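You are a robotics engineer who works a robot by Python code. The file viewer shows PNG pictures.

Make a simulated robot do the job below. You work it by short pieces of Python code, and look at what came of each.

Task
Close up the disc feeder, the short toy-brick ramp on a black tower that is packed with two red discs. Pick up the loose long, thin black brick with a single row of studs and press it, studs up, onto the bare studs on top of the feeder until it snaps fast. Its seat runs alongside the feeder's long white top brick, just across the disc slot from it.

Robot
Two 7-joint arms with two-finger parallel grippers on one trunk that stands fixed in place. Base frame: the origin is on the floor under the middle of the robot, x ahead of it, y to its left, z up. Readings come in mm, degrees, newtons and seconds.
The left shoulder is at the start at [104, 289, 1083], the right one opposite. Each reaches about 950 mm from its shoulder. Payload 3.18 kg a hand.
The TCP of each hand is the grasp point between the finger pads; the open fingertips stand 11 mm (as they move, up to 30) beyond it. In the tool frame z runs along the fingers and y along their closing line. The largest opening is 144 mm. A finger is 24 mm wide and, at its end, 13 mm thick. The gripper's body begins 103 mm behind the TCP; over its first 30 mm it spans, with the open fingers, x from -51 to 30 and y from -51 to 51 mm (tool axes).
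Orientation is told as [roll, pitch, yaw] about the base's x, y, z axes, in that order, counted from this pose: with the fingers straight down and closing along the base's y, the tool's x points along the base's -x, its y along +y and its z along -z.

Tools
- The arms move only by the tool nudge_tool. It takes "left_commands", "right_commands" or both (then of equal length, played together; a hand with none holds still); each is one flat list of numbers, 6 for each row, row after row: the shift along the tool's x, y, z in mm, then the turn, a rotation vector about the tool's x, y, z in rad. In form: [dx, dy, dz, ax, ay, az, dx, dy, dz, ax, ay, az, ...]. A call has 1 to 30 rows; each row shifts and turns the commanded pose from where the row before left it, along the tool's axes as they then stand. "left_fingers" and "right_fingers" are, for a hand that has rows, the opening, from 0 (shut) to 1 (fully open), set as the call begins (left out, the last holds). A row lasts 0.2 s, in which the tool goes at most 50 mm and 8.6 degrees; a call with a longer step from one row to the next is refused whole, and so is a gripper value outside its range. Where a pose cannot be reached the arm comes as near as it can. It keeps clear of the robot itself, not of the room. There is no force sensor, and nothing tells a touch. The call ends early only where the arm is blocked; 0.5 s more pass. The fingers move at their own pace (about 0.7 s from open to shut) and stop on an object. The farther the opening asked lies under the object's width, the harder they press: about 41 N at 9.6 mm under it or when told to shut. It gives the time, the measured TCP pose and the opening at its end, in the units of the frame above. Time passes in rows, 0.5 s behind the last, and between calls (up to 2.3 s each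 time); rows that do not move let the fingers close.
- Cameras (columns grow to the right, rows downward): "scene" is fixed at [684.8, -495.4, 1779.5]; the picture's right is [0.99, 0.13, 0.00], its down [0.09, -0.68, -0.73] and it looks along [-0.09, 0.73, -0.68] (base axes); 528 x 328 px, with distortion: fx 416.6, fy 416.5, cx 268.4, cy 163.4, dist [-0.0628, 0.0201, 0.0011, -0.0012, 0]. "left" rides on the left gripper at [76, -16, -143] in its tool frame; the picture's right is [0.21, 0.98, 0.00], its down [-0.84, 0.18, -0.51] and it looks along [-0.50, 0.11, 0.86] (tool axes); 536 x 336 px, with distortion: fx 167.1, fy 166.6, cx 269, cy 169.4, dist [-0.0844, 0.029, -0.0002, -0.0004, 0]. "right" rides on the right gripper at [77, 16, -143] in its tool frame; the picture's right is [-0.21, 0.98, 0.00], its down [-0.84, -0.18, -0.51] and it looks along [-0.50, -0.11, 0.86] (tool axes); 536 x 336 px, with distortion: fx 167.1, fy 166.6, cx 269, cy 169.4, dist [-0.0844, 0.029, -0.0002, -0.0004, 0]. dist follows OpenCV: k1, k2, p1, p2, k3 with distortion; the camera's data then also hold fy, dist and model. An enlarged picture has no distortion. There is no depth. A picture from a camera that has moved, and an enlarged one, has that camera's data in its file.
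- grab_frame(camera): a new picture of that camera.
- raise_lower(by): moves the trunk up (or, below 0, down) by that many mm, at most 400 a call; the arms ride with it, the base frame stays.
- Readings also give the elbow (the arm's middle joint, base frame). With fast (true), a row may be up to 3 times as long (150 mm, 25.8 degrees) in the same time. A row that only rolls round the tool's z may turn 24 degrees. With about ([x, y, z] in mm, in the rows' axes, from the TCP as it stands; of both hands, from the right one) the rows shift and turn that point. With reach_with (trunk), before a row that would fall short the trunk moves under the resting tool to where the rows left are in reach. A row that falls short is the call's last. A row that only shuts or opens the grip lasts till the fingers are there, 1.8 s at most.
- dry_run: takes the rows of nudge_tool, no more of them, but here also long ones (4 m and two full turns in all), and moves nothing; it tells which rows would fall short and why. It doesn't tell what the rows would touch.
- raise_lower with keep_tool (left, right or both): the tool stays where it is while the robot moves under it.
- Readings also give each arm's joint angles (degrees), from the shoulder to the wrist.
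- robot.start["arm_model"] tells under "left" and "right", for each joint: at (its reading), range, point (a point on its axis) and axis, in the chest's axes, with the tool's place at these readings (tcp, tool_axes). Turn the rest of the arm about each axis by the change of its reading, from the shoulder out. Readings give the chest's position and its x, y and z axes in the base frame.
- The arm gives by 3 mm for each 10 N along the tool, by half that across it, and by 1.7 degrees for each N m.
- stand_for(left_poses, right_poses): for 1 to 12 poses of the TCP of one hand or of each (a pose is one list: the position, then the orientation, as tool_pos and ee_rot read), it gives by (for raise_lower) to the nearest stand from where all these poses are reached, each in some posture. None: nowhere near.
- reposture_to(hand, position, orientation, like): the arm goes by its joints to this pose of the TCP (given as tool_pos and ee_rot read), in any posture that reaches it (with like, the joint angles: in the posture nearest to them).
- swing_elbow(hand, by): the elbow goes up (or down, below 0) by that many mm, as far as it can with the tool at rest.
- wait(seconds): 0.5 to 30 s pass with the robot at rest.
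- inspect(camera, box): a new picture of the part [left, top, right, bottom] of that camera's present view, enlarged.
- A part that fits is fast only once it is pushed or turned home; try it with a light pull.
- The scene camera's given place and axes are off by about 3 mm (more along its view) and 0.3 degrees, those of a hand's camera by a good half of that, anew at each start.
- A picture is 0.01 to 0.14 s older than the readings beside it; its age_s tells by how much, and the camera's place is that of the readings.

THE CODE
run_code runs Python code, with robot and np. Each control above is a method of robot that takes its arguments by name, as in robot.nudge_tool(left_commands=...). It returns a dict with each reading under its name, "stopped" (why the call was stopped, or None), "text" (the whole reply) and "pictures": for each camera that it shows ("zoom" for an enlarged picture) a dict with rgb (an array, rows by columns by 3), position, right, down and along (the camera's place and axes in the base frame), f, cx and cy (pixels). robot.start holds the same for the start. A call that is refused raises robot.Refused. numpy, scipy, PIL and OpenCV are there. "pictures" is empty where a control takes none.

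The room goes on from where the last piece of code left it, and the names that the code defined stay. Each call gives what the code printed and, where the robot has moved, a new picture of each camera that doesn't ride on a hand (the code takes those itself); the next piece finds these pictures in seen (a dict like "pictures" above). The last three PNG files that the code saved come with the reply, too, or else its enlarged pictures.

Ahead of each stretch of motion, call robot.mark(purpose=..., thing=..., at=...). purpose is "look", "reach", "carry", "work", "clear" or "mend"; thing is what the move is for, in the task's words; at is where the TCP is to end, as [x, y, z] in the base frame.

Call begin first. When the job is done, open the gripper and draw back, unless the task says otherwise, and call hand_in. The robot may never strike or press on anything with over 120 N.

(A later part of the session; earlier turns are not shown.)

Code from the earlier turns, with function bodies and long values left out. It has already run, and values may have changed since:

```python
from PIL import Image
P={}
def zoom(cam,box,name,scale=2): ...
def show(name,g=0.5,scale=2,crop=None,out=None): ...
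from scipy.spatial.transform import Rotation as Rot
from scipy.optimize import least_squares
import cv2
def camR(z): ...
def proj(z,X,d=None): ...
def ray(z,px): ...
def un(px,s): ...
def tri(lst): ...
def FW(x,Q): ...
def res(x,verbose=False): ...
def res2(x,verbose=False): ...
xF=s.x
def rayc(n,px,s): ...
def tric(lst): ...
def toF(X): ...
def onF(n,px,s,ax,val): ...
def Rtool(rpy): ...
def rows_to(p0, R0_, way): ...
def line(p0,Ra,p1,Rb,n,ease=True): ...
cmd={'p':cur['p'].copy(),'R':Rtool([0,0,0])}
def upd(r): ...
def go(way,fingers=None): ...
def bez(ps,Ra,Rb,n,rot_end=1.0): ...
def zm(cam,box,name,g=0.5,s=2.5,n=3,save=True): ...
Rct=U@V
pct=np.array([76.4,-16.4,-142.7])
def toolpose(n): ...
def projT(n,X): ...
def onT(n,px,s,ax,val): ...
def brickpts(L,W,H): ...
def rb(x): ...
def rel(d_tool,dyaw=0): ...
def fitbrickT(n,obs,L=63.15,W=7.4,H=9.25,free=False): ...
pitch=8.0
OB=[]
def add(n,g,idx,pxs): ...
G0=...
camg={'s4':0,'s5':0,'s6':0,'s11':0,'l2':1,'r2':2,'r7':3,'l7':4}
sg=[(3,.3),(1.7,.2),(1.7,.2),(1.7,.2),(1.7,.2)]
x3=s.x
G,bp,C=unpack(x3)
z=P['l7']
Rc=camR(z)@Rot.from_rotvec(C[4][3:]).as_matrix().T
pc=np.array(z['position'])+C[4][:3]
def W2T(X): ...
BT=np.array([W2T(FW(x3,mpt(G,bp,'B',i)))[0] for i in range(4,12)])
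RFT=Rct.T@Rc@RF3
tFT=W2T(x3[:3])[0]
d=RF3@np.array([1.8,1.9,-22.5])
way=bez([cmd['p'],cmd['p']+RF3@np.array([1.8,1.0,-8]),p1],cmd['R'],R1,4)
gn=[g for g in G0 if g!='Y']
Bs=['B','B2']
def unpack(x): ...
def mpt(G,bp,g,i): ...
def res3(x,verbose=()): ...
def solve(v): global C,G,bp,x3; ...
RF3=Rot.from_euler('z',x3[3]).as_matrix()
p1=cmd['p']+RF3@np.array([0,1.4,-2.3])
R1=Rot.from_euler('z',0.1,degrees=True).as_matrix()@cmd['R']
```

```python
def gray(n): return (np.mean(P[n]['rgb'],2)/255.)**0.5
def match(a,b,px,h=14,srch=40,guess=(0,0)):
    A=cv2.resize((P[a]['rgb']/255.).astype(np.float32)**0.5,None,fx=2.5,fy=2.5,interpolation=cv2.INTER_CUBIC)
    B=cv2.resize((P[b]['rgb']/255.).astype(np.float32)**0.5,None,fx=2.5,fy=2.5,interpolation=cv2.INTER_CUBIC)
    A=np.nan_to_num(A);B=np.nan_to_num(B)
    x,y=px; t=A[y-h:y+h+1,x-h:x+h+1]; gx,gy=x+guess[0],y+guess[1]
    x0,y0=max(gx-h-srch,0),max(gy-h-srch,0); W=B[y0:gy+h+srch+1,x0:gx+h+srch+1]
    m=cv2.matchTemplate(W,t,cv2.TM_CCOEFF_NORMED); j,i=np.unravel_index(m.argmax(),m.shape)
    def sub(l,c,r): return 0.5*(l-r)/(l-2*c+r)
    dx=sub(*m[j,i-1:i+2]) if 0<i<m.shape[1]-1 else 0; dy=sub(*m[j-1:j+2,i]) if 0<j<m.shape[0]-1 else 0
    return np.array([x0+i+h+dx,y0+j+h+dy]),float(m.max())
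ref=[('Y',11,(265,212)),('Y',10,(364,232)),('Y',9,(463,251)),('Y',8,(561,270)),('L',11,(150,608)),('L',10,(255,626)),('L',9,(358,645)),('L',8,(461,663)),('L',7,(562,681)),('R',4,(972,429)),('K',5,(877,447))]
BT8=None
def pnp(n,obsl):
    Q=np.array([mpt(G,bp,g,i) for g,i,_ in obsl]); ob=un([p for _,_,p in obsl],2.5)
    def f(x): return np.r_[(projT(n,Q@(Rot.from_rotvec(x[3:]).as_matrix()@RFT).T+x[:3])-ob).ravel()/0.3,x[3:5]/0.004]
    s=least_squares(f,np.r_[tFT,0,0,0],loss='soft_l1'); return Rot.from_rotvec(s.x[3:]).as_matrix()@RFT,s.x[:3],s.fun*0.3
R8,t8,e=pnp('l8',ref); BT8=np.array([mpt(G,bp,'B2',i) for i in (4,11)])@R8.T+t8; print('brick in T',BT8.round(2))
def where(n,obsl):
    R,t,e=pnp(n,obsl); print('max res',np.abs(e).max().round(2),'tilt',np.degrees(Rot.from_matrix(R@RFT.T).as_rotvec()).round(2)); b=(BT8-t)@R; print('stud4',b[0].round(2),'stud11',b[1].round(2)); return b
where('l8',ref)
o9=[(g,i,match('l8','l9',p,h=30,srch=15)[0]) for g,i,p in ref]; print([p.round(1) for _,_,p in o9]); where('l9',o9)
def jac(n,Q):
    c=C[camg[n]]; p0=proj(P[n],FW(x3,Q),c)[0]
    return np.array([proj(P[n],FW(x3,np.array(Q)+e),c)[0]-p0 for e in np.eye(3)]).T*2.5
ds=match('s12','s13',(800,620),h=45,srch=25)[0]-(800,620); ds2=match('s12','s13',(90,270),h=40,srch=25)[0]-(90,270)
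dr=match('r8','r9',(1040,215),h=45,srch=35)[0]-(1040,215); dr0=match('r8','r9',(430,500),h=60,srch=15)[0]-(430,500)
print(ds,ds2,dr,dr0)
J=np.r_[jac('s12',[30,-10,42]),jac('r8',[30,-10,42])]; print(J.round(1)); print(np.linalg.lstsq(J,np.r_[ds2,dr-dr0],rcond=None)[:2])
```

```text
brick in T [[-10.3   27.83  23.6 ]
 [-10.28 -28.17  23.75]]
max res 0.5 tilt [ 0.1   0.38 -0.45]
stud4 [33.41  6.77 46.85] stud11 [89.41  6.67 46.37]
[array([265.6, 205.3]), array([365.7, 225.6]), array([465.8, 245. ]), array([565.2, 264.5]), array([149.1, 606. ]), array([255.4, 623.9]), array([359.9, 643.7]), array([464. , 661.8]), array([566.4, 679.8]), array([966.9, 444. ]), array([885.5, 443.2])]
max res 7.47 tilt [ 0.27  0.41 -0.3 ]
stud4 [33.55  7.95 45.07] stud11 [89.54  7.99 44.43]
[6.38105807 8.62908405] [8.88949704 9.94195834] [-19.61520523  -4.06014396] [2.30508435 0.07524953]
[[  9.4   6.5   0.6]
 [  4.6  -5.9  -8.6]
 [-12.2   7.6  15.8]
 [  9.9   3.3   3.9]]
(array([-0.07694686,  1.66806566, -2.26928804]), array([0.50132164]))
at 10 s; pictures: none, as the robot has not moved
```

```python
p1=cmd['p']+RF3@np.array([-0.1,0.0,-7.8]); R1=cmd['R'].copy()
robot.mark(purpose='carry',thing='long thin black brick',at=[float(a) for a in p1])
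r=go(line(cmd['p'],cmd['R'],p1,R1,3))
zm('left',[232,128,314,179],'l10',0.42,n=6)
zm('scene',[294,138,326,158],'s14',0.42,n=6)
zm('right',[505,130,536,165],'r10',0.42,n=6)
def track(prev,n,obsl,srch=60):
    out=[]
    for g,i,p in obsl:
        q,sc=match(prev,n,(int(round(p[0])),int(round(p[1]))),h=30,srch=srch); out.append((g,i,q+np.array(p)-np.round(p))); print(g,i,q.round(1),round(sc,2),end=' | ')
    print(); return out
o9=[o for o in o9 if o[0] in 'YL']
o10=track('l9','l10',o9,45); where('l10',o10)
```

```text
11.2 [687.7, 549.2, 889.9] [0.0, 0.2, 59.6] 63.5 None [-48.3, 131.7, 51.4, 59.5, 144.8, -99.8, 94.3] [89.1, -0.5, 1082.1]
cmd [687.8 549.5 889.4]
l10 {} [ 663.1  474.1 1032.2] 1071.8
s14 {} [ 684.8 -495.4 1779.5] 6331.6
r10 {} [ 418.5   28.1 1201.5] 1504.1
Y 11 [262.5 244. ] 0.84 | Y 10 [366.  265.3] 0.92 | Y 9 [467.9 285.1] 0.43 | Y 8 [587.8 303.6] 0.46 | L 11 [113.6 617.2] 0.71 | L 10 [227.6 638.3] 0.69 | L 9 [319.4 655.9] 0.68 | L 8 [435.9 675.9] 0.69 | L 7 [549.3 695.8] 0.71 | 
max res 14.73 tilt [ -7.76 -11.26  -3.11]
stud4 [31.1  14.04 31.32] stud11 [86.57 12.08 38.76]
at 11 s; pictures: scene, l10g.png, s14g.png, r10g.png
```

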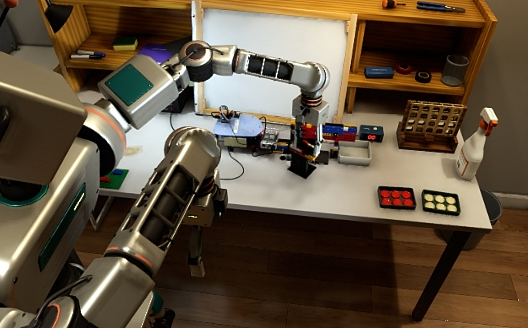

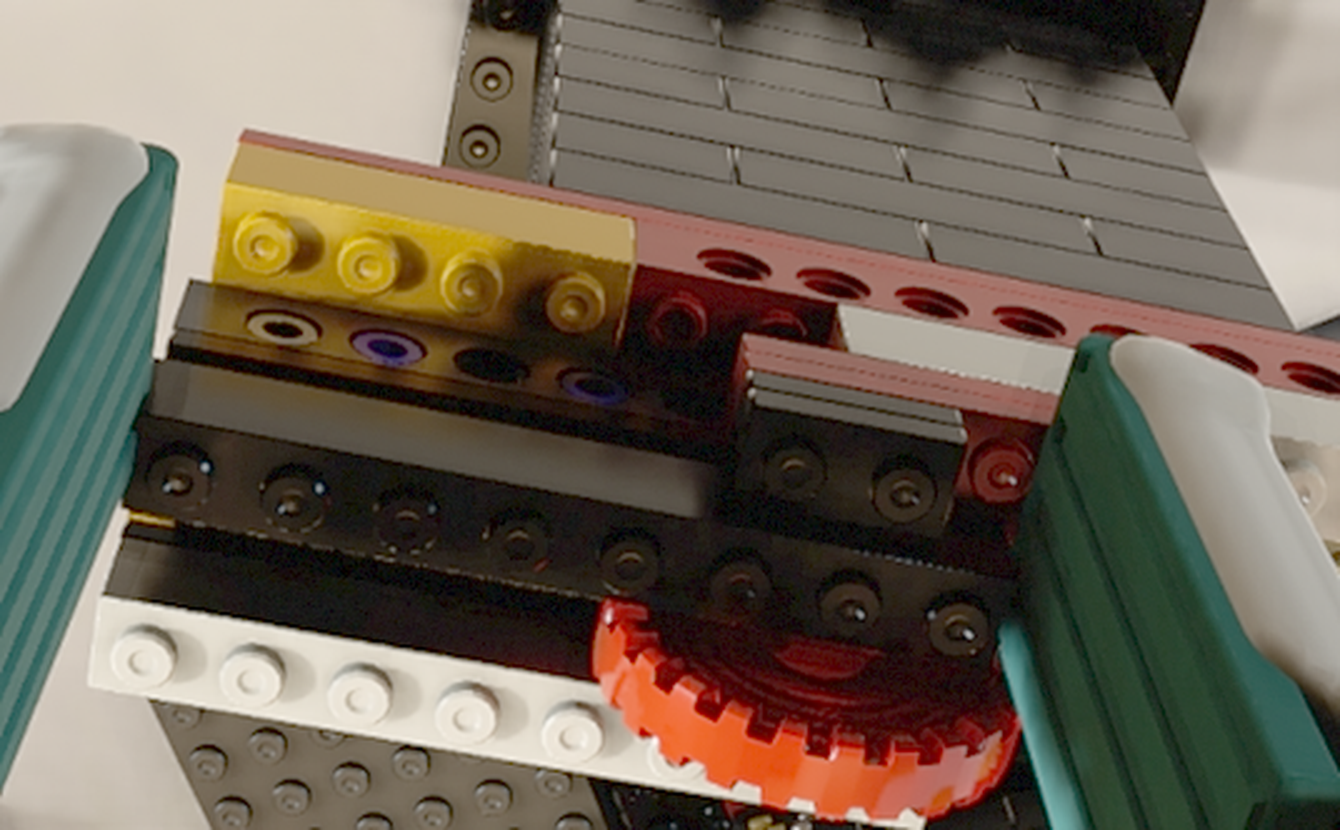

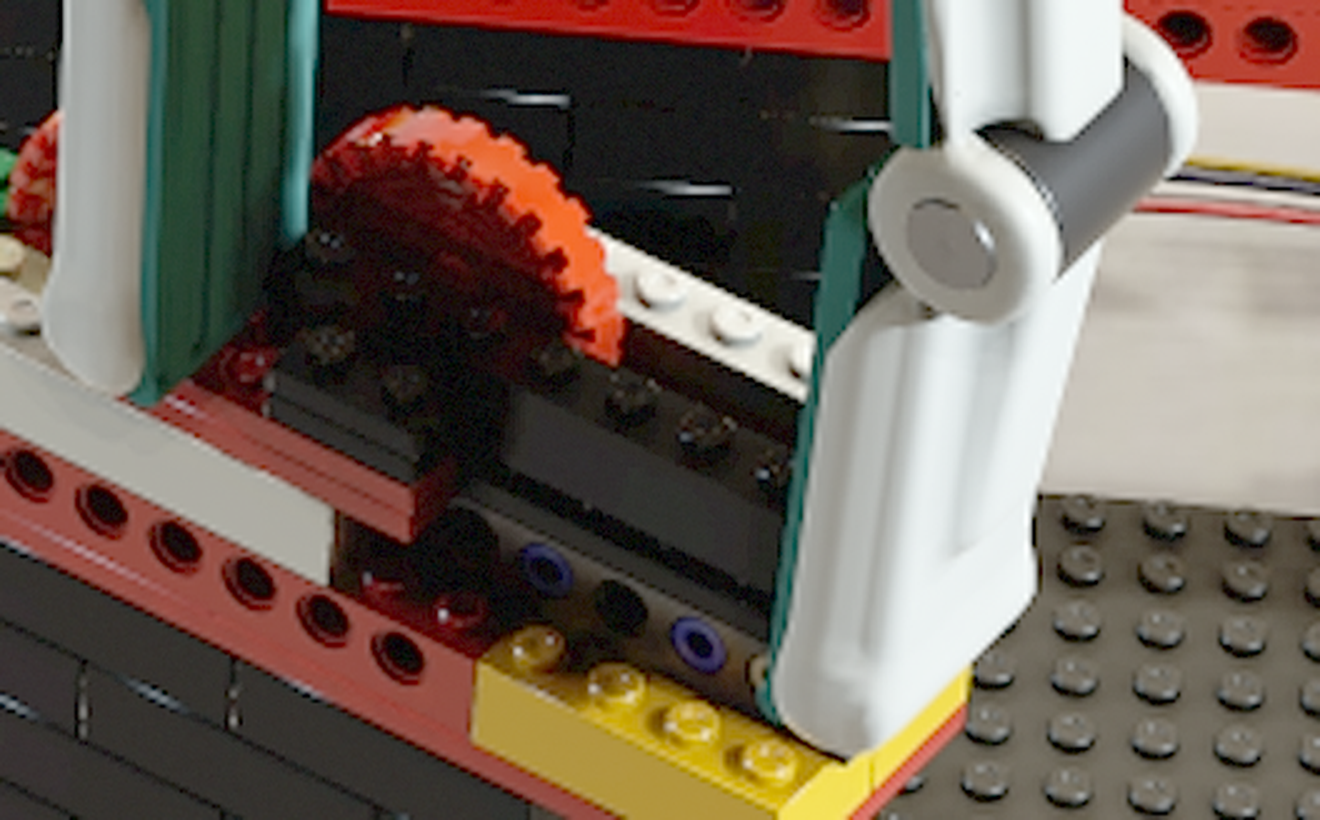

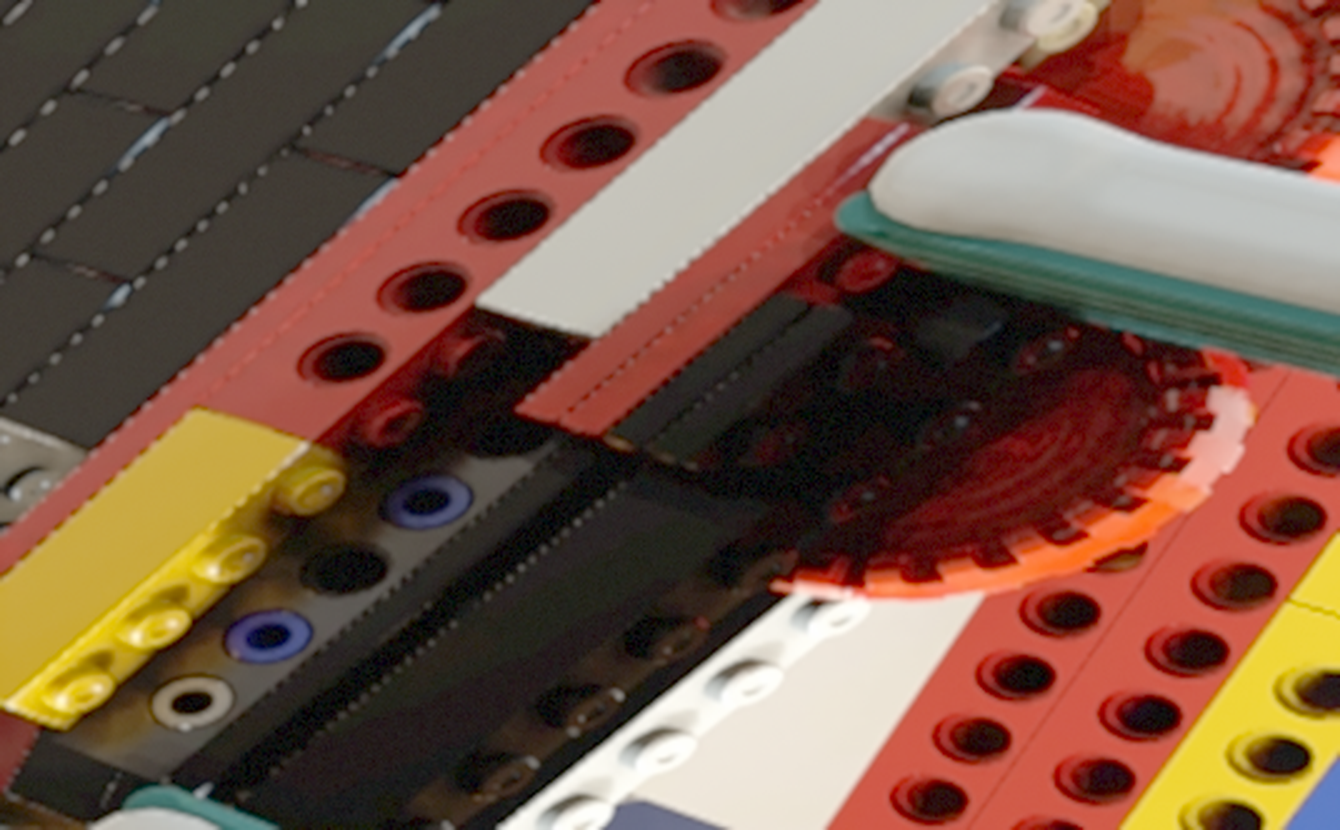

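```python
g10={('Y',11):(262,244),('Y',10):(366,265),('L',11):(141,659),('L',10):(250,678),('L',9):(359,697),('L',8):(466,716),('L',7):(572,735)}
o10=[]
for g,i,p in o9:
    if (g,i) in g10:
        pi=np.round(p).astype(int); q,sc=match('l9','l10',tuple(pi),h=30,srch=8,guess=tuple(np.array(g10[g,i])-pi)); o10.append((g,i,q+p-pi)); print(g,i,q.round(1),round(sc,2))
o10+=[('Y',9,(470,286)),('Y',8,(574,305)),('K',5,(903,494)),('R',4,(1002,476))]
where('l10',o10)
ds2=match('s12','s14',(90,270),h=35,srch=25,guess=(8,85))[0]-(90,270)
dr=match('r8','r10',(1040,215),h=40,srch=25,guess=(-150,-25))[0]-(1040,215); dr0=match('r8','r10',(430,500),h=60,srch=15)[0]-(430,500)
print(ds2,dr,dr0); J=np.r_[jac('s12',[30,-10,38]),jac('r8',[30,-10,38])]; dd=np.linalg.lstsq(J,np.r_[ds2,dr-dr0],rcond=None); print(dd[:2],G['B2']+dd[0])
```

```text
Y 11 [262.5 244. ] 0.84
Y 10 [366.  265.3] 0.92
L 11 [142.  660.1] 0.98
L 10 [251.7 678.8] 0.99
L 9 [360.4 698.9] 0.98
L 8 [467.6 717.4] 0.98
L 7 [573.2 735.8] 0.99
max res 0.97 tilt [ 0.11  0.47 -0.38]
stud4 [34.09  8.   37.08] stud11 [90.09  7.96 36.59]
[ 9.64924699 83.10459712] [-151.51358256  -25.5058057 ] [0.45825782 0.3790172 ]
(array([ 0.80642198,  1.14799986, -9.82349363]), array([4.74100929])) [ 2.2127813   7.8681116  36.78306673]
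at 11 s; pictures: none, as the robot has not moved
```

```python
pa=cmd['p']+RF3@np.array([-0.65,0.0,-0.6]); p1=cmd['p']+RF3@np.array([-0.65,0.0,-2.6])
robot.mark(purpose='carry',thing='long thin black brick',at=[float(a) for a in p1])
r=go([(pa,R1),(p1,R1)])
def look(k,prev,obs_prev,guess=(0,12)):
    zm('left',[232,128,314,179],'l%d'%k,0.42,n=6)
    zm('scene',[294,138,326,158],'s%d'%(k+4),0.42,n=6)
    zm('right',[505,130,536,165],'r%d'%k,0.42,n=6)
    out=[]
    for g,i,p in obs_prev:
        p=np.array(p,float); pi=np.round(p).astype(int); q,sc=match(prev,'l%d'%k,tuple(pi),h=30,srch=22,guess=guess)
        if sc>0.75: out.append((g,i,q+p-pi))
        print(g,i,q.round(1),round(sc,2),end=' | ')
    print(); where('l%d'%k,out)
    for p in [(177,482),(292,504),(850,609),(958,630)]:
        q,sc=match('l8','l%d'%k,p,h=30,srch=25); print('brick stud shift',(q-p).round(1),round(sc,2))
    return out
o11=look(11,'l10',o10)
```

```text
12.0 [685.7, 549.6, 888.3] [0.0, 0.2, 59.6] 63.5 None [-48.3, 131.4, 51.3, 59.8, 144.6, -99.5, 94.2] [89.0, -0.6, 1082.1]
cmd [687.2 549.9 886.8]
l11 {} [ 662.3  475.8 1031.2] 1071.8
s15 {} [ 684.8 -495.4 1779.5] 6331.6
r11 {} [ 418.4   28.  1201.6] 1504.1
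Y 11 [246.1 252.6] 0.95 | Y 10 [351.  273.9] 0.94 | L 11 [123.9 672.4] 0.99 | L 10 [235.4 691.6] 0.99 | L 9 [344.3 711.7] 0.99 | L 8 [453.3 729.9] 0.99 | L 7 [560.1 749.1] 0.99 | Y 9 [451.2 293.6] 0.73 | Y 8 [560.7 314.1] 0.95 | K 5 [891.6 506.2] 0.89 | R 4 [992.1 487.9] 0.89 | 
max res 1.13 tilt [ 0.1   0.54 -0.33]
stud4 [33.11  7.83 35.14] stud11 [89.11  7.84 34.66]
brick stud shift [ 0. -0.] 0.97
brick stud shift [-0.  0.] 0.96
brick stud shift [-0.1 -0.4] 0.77
brick stud shift [-0.  -0.1] 0.9
at 12 s; pictures: scene, l11g.png, s15g.png, r11g.png
```

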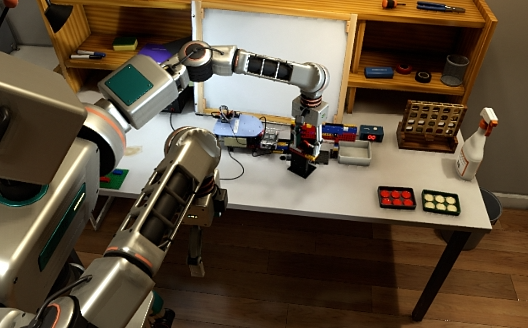

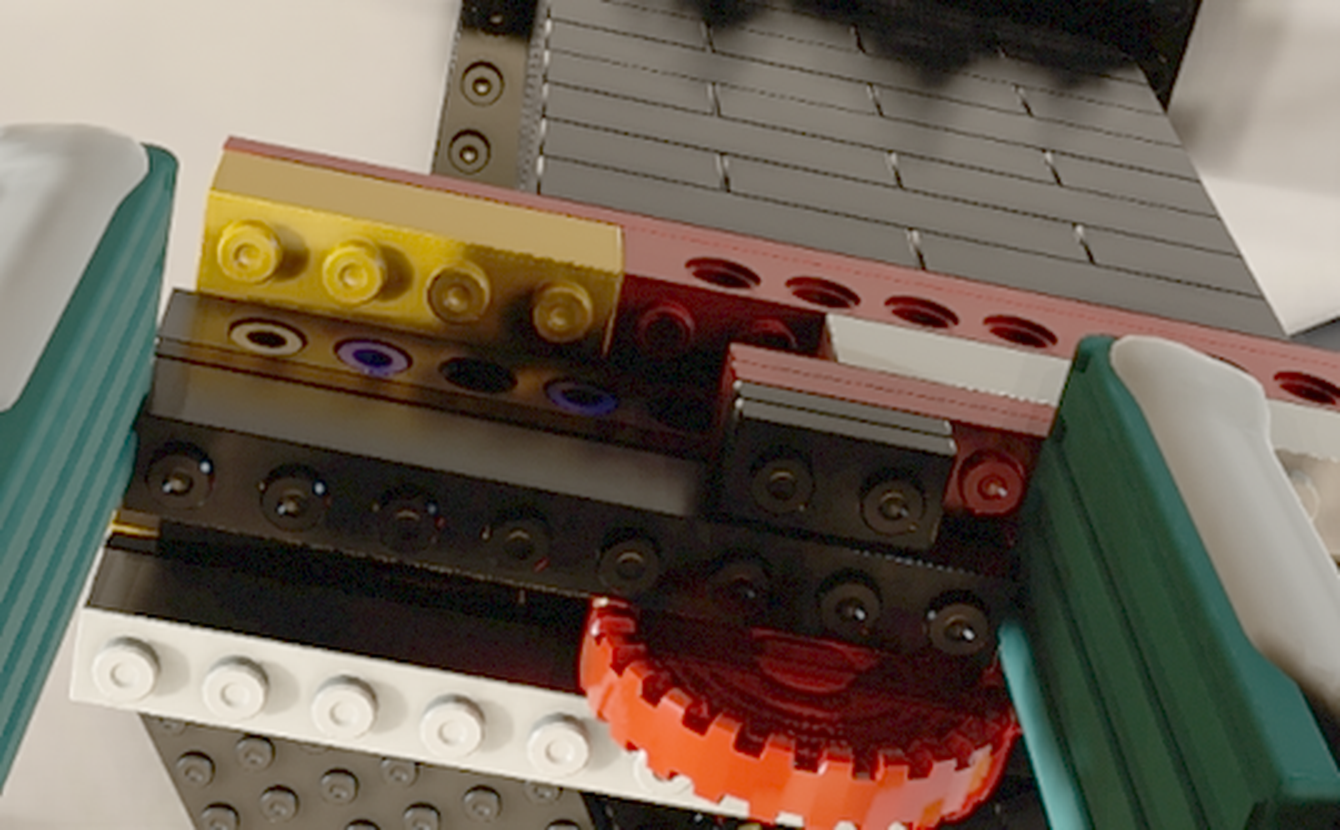

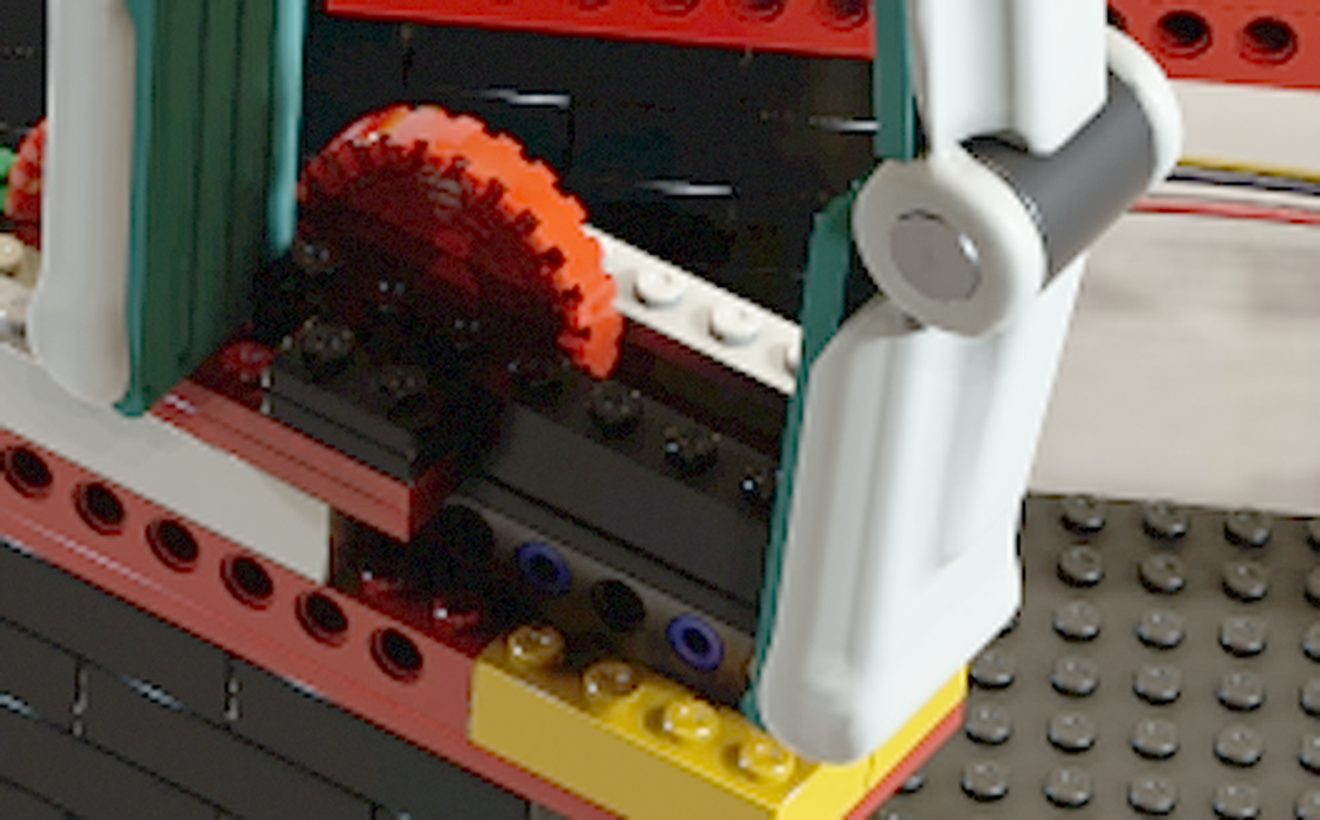

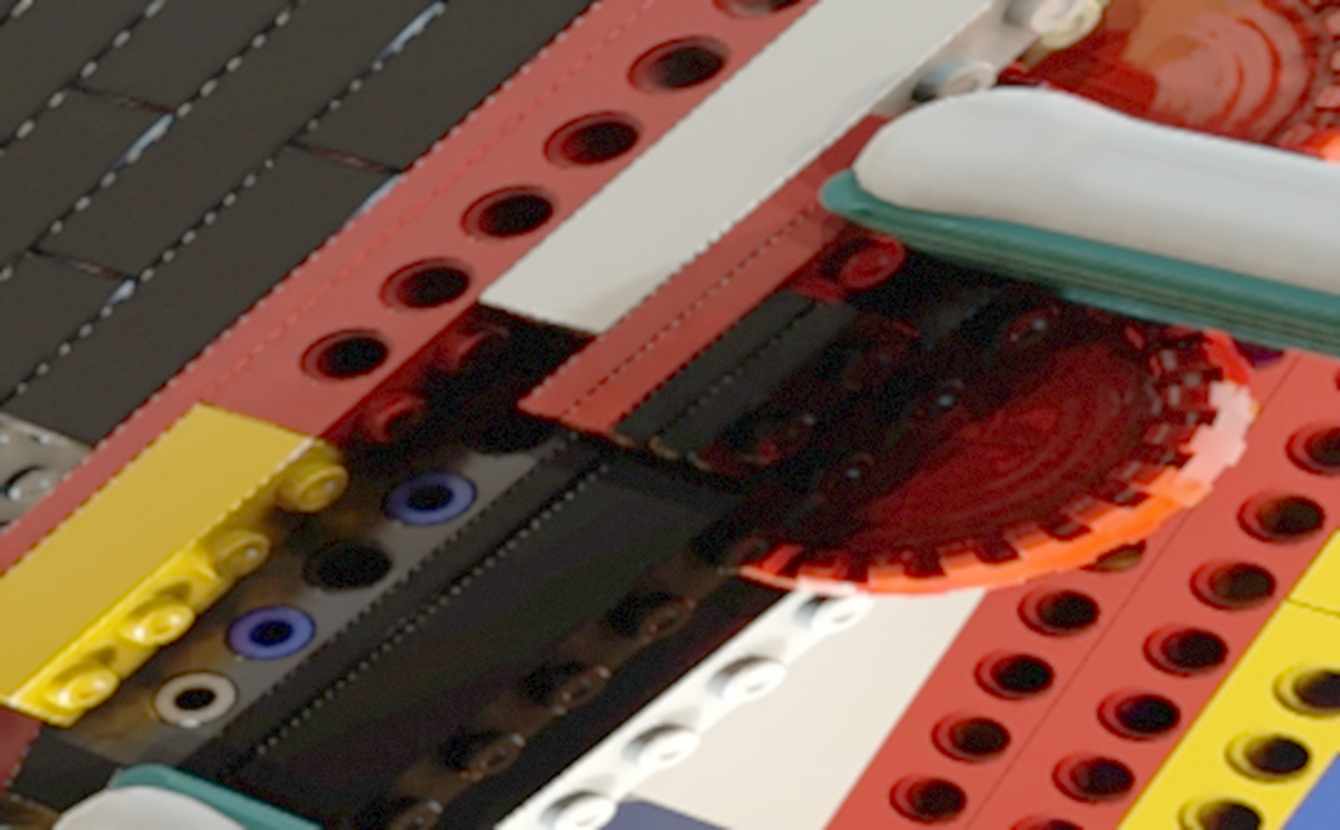

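```python
pseat=cmd['p'].copy()
p1=cmd['p']+RF3@np.array([0.2,0.0,-6.5])
robot.mark(purpose='work',thing='long thin black brick',at=[float(a) for a in pseat-[0,0,1]])
r=go(line(cmd['p'],cmd['R'],p1,R1,4,ease=False)+[(p1,R1)])
o12=look(12,'l11',o11,guess=(0,4))
```

```text
13.1 [686.1, 549.6, 888.7] [0.7, -0.2, 59.6] 63.5 None [-48.7, 132.1, 51.1, 59.3, 144.6, -99.7, 94.3] [87.6, -0.2, 1082.9]
cmd [687.4 549.8 880.3]
l12 {} [ 662.4  474.1 1029.5] 1071.8
s16 {} [ 684.8 -495.4 1779.5] 6331.6
r12 {} [ 418.4   27.5 1201.4] 1504.1
Y 11 [242.5 256.6] 0.94 | Y 10 [348.2 277. ] 0.94 | L 11 [123.6 678.4] 0.99 | L 10 [236.  696.4] 0.99 | L 9 [345.6 716. ] 0.99 | L 8 [454.1 734.5] 0.99 | L 7 [561.3 752.7] 0.99 | Y 8 [558.6 316.5] 0.97 | K 5 [893.7 508.1] 0.88 | R 4 [992.5 489.1] 0.95 | 
max res 1.16 tilt [ 0.55  0.64 -0.47]
stud4 [33.17  7.91 34.8 ] stud11 [89.16  7.79 33.88]
brick stud shift [ 0. -0.] 0.97
brick stud shift [-0.2  0.1] 0.93
brick stud shift [-0.1 -0.4] 0.77
brick stud shift [ 0.1 -0.2] 0.87
at 13 s; pictures: scene, l12g.png, s16g.png, r12g.png
```

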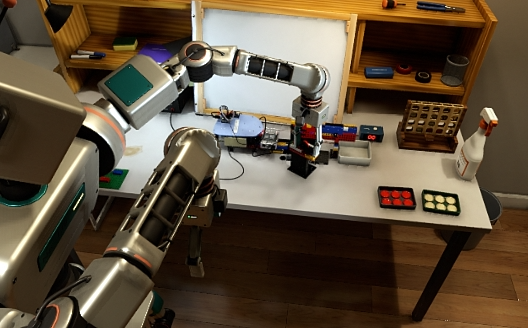

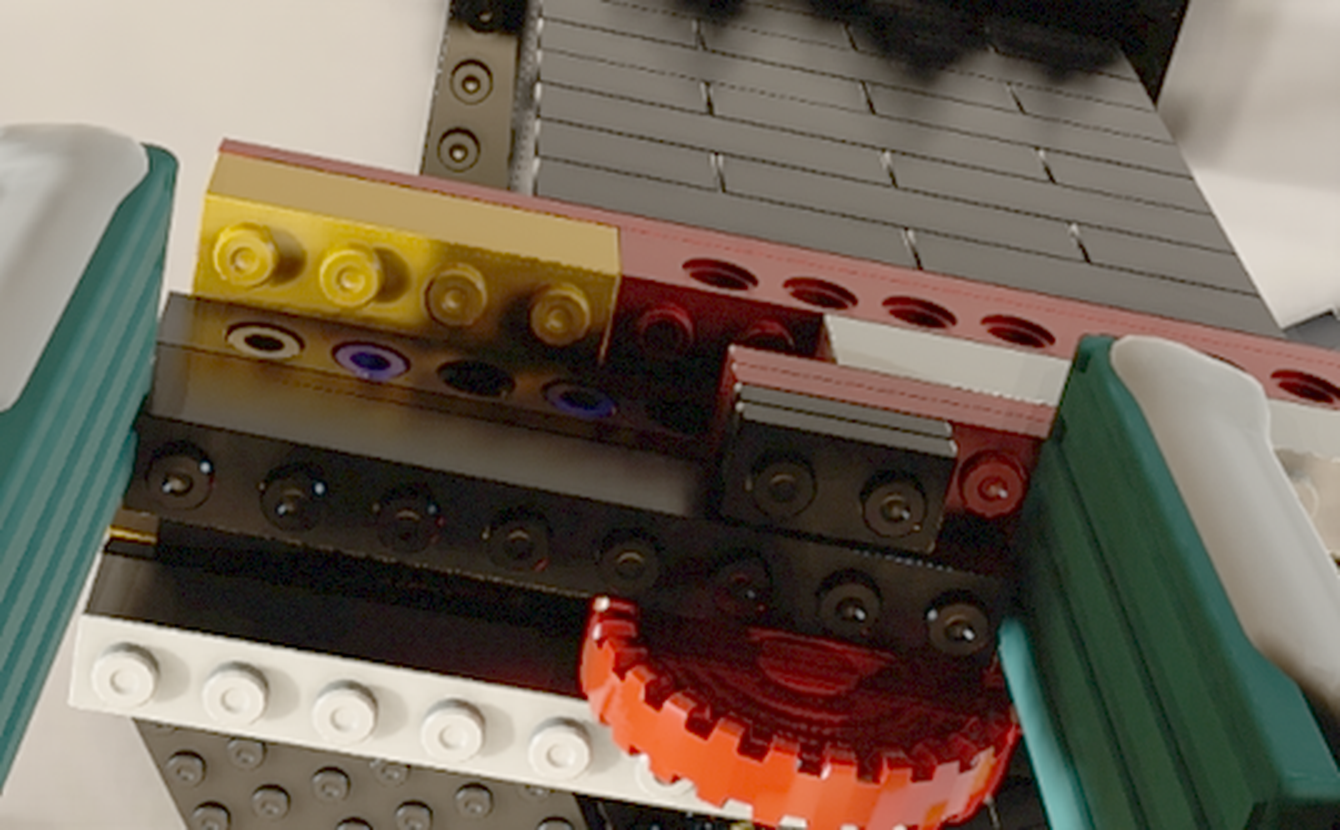

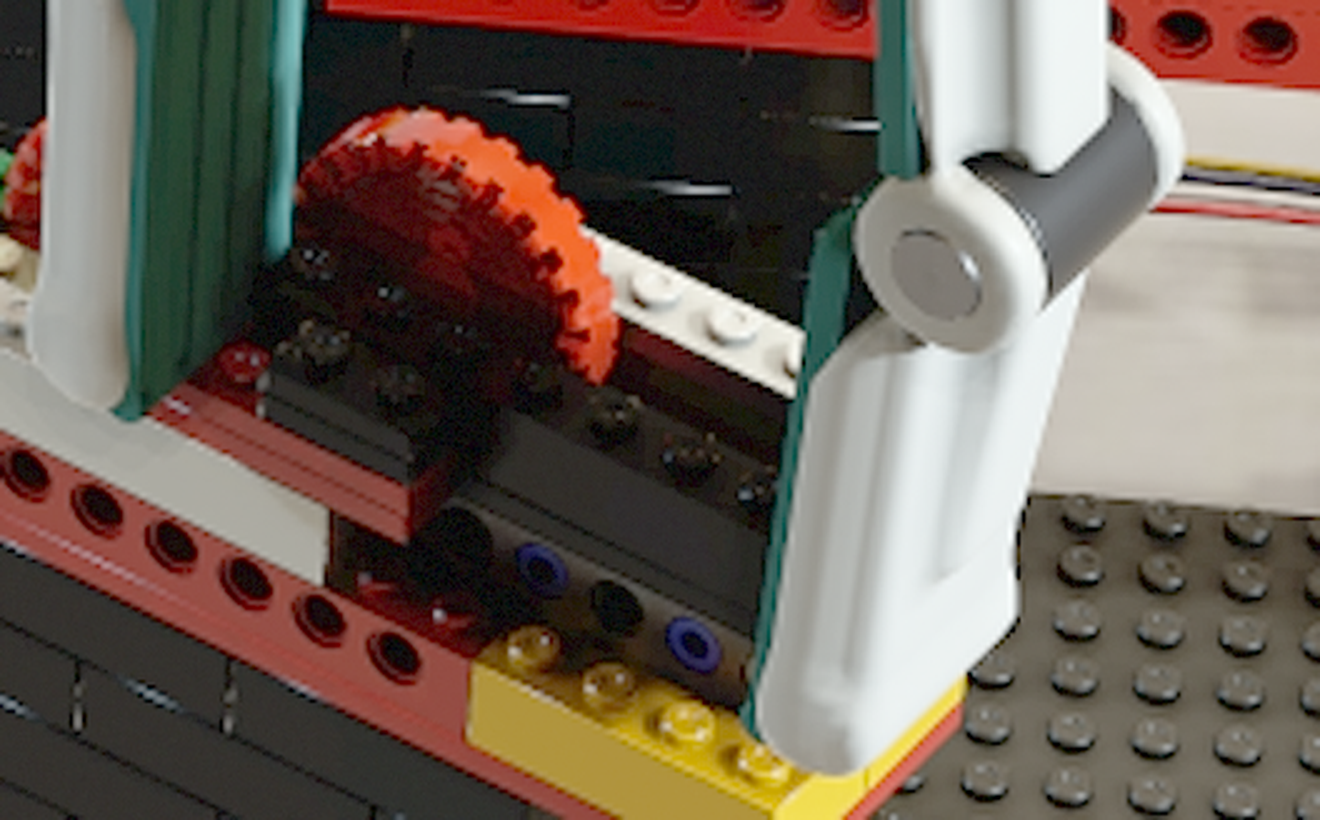

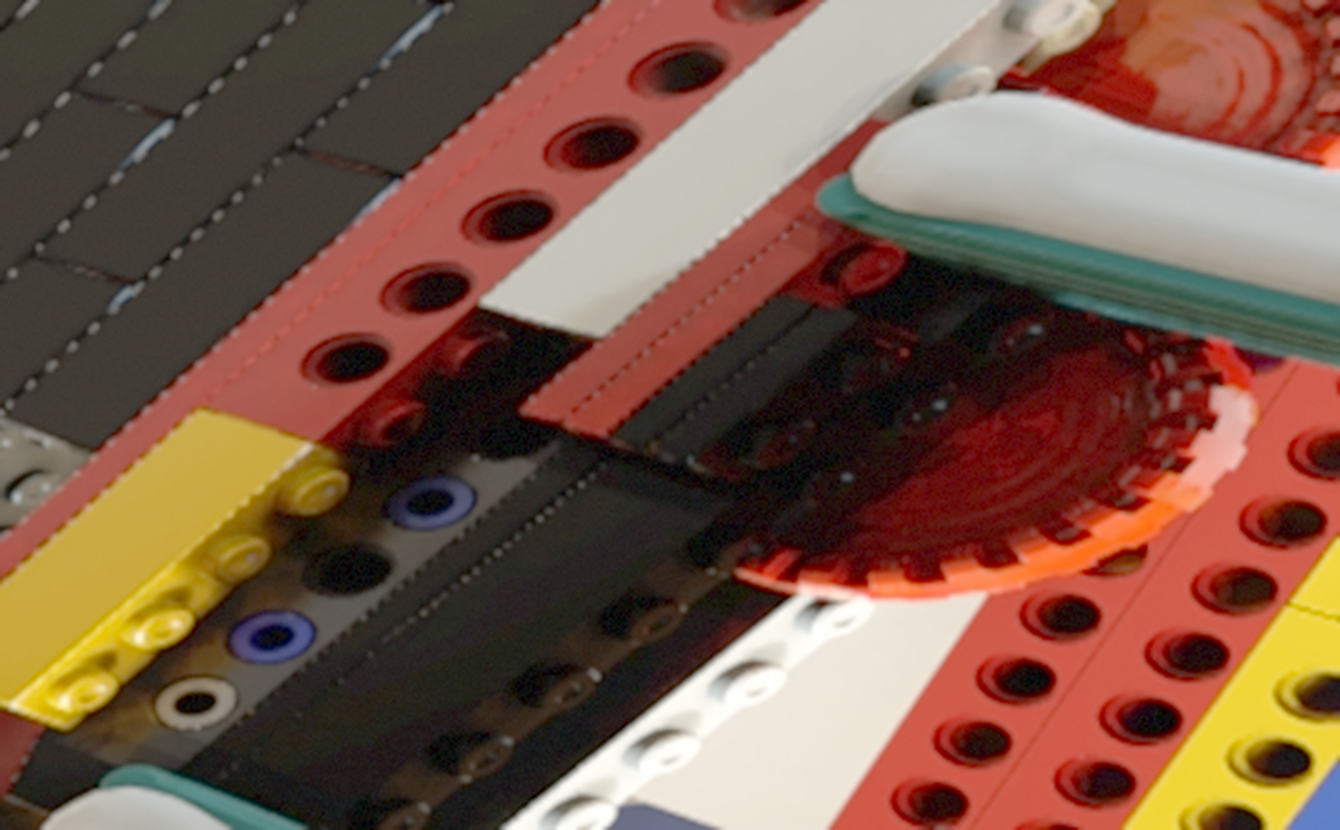

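```python
RF3=Rot.from_euler('z',x3[3]).as_matrix()
def triF(lst):
    A=np.zeros((3,3));b=np.zeros(3)
    for n,px,cg in lst:
        z=P[n];d=C[cg];R=camR(z)@Rot.from_rotvec(d[3:]).as_matrix().T;p=un(px,2.5)
        v=np.array([(p[0]-z['cx'])/z['f'],(p[1]-z['cy'])/z['f'],1])@R;v/=np.linalg.norm(v);o=np.array(z['position'])+d[:3]
        Mm=np.eye(3)-np.outer(v,v);A+=Mm;b+=Mm@o
    return ((np.linalg.solve(A,b)-x3[:3])@RF3).round(2)
P['r12b']=dict(P['r12']);P['r12b']['position']=P['r7']['position']
for k in('right','down','along'):P['r12b'][k]=P['r7'][k]
print('pad corner',triF([('s16',(128,420),0),('r12b',(817,203),3)]),'R4 stud',triF([('s16',(244,357),0),('r12b',(874,267),3)]))
print(onT('l12',(1083,339),2.5,1,31.3),onT('l12',(178,160),2.5,1,-31.9))
zm('scene',[300,146,316,156],'s17',0.3,n=16,save=False)
def stretch(n,crop,lo,hi,out,s=4):
    a=P[n]['rgb'][crop[1]:crop[3],crop[0]:crop[2]]; a=np.clip((a-lo)/(hi-lo),0,1)**0.6
    Image.fromarray((a*255).astype(np.uint8)).resize((int(a.shape[1]*s),int(a.shape[0]*s)),Image.BICUBIC).save(out)
stretch('s17',(100,40,440,270),0,25,'a.png')
zm('left',[236,140,306,172],'l12c',0.3,n=16,save=False); stretch('l12c',(0,0,536,332),0,60,'b.png',2.5)
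zm('right',[505,135,536,160],'r12c',0.3,n=16,save=False); stretch('r12c',(60,60,460,332),0,30,'c.png',3.3)
```

```text
pad corner [ 29.71 -15.85  30.23] R4 stud [32.05 -1.03 28.52]
[11.10923277 31.3        28.83798124] [  9.51935351 -31.9         32.4404917 ]
s17 {} [ 684.8 -495.4 1779.5] 6331.6
l12c {} [ 662.4  474.1 1029.5] 1272.0
r12c {} [ 418.4   27.5 1201.4] 2090.9
at 13 s; pictures: a.png, b.png, c.png
```

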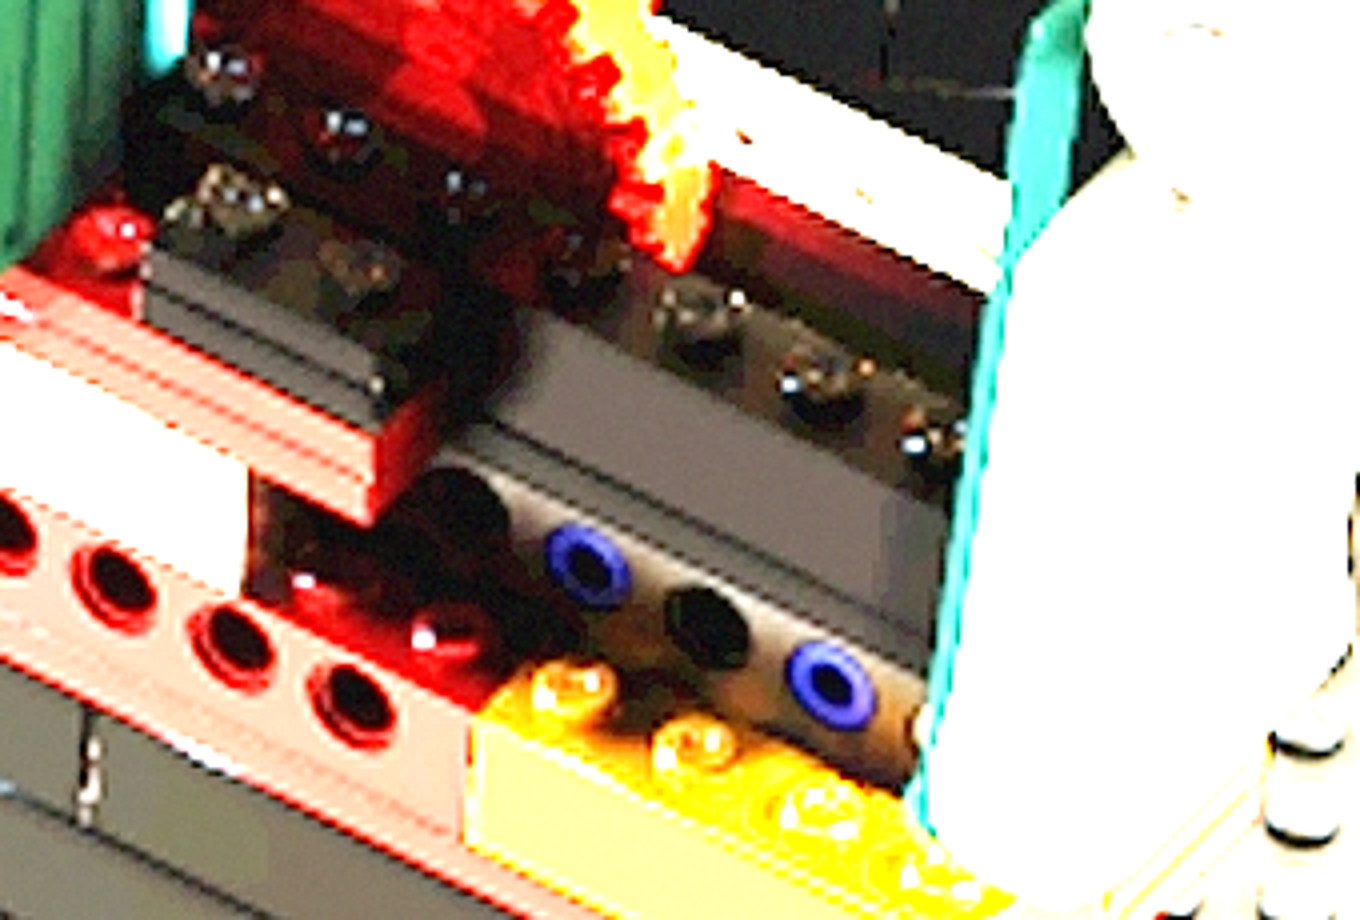

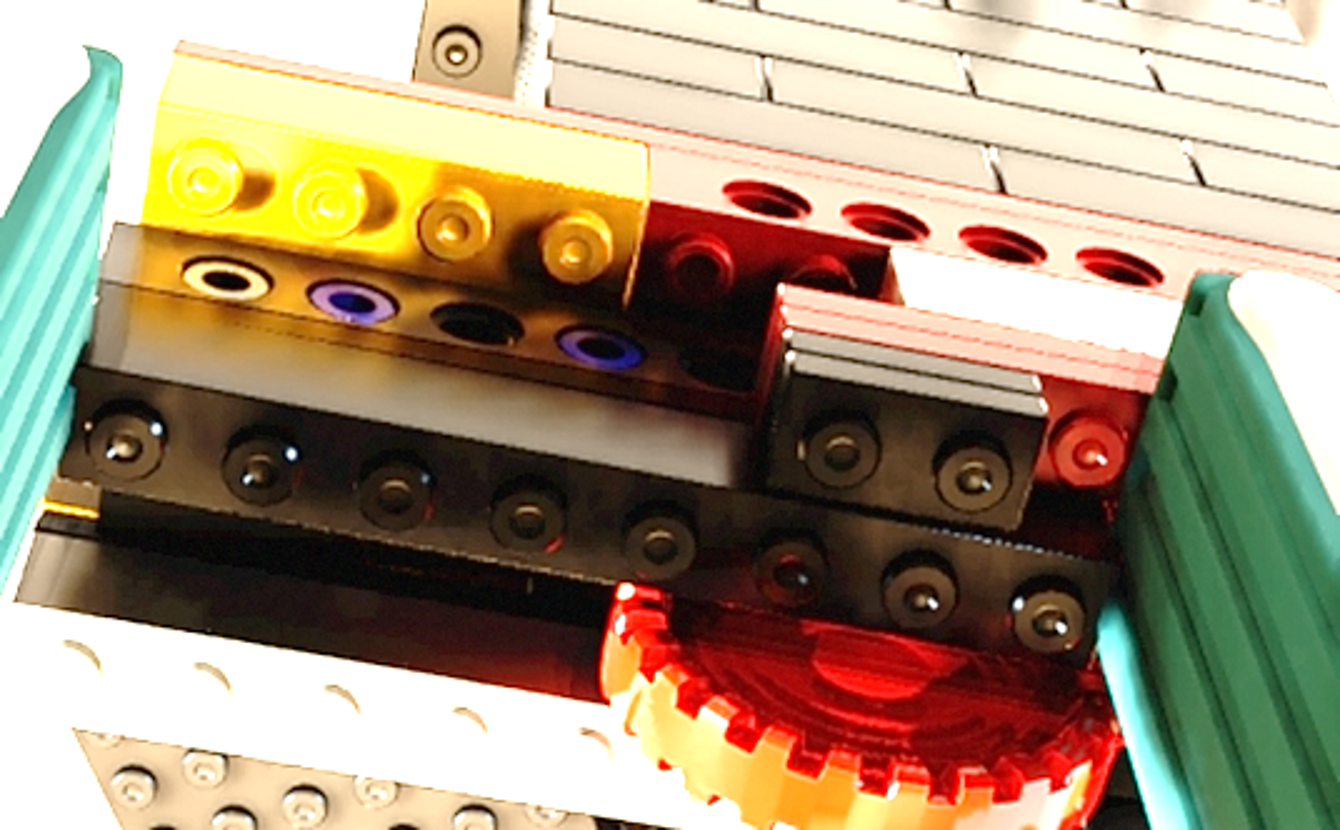

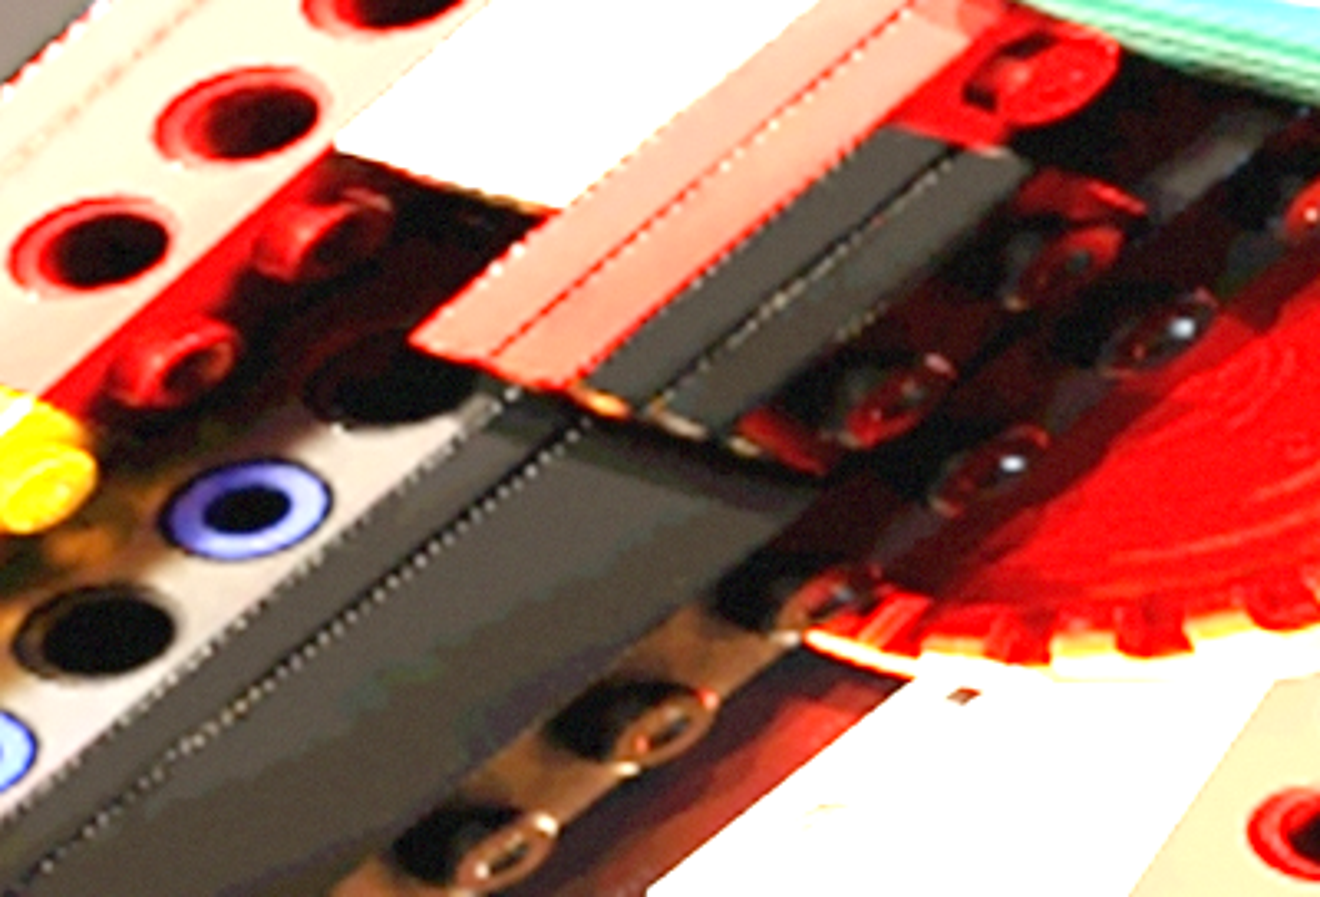

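```python
piv=np.array([-10.,0,35])
def turned(p,R,rvF,dF):
    Rn=Rot.from_rotvec(RF3@np.radians(rvF)).as_matrix()@R
    return p+R@piv-Rn@piv+RF3@np.array(dF,float),Rn
p2,R2=turned(cmd['p'],cmd['R'],[-0.4,-1.1,0],[0,0,-3.0])
robot.mark(purpose='work',thing='long thin black brick',at=[float(a) for a in pseat-[0,0,1]])
r=go(line(cmd['p'],cmd['R'],p2,R2,3,ease=False)+[(p2,R2)])
o13=look(13,'l12',o12,guess=(0,2))
zm('right',[505,135,536,160],'r13c',0.3,n=12,save=False); stretch('r13c',(60,60,460,332),0,30,'c.png',3.3)
```

```text
14.0 [685.9, 550.0, 889.1] [0.0, -0.3, 59.5] 63.5 None [-49.0, 131.3, 52.3, 59.8, 143.8, -99.5, 94.3] [87.2, -0.5, 1082.8]
cmd [686.9 550.3 877.4]
l13 {} [ 660.3  474.6 1031.2] 1071.8
s17 {} [ 684.8 -495.4 1779.5] 6331.6
r13 {} [ 417.9   27.2 1201.6] 1504.1
Y 11 [246.7 253.3] 0.95 | Y 10 [351.1 274.9] 0.94 | L 11 [125.  674.5] 0.99 | L 10 [236.2 692.9] 1.0 | L 9 [345.  712.5] 0.99 | L 8 [453.5 731.9] 0.99 | L 7 [560.1 749.4] 0.99 | Y 8 [560.5 315.2] 0.97 | K 5 [891.4 507.3] 0.91 | R 4 [992.9 488.8] 0.98 | 
max res 1.12 tilt [ 0.09  0.73 -0.42]
stud4 [33.14  7.79 35.05] stud11 [89.14  7.72 34.59]
brick stud shift [ 0.  -0.1] 0.97
brick stud shift [0. 0.] 0.95
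brick stud shift [-0.3 -0.5] 0.76
brick stud shift [ 0.2 -0.3] 0.87
r13c {} [ 417.9   27.2 1201.6] 2090.9
at 14 s; pictures: scene, s17g.png, r13g.png, c.png
```

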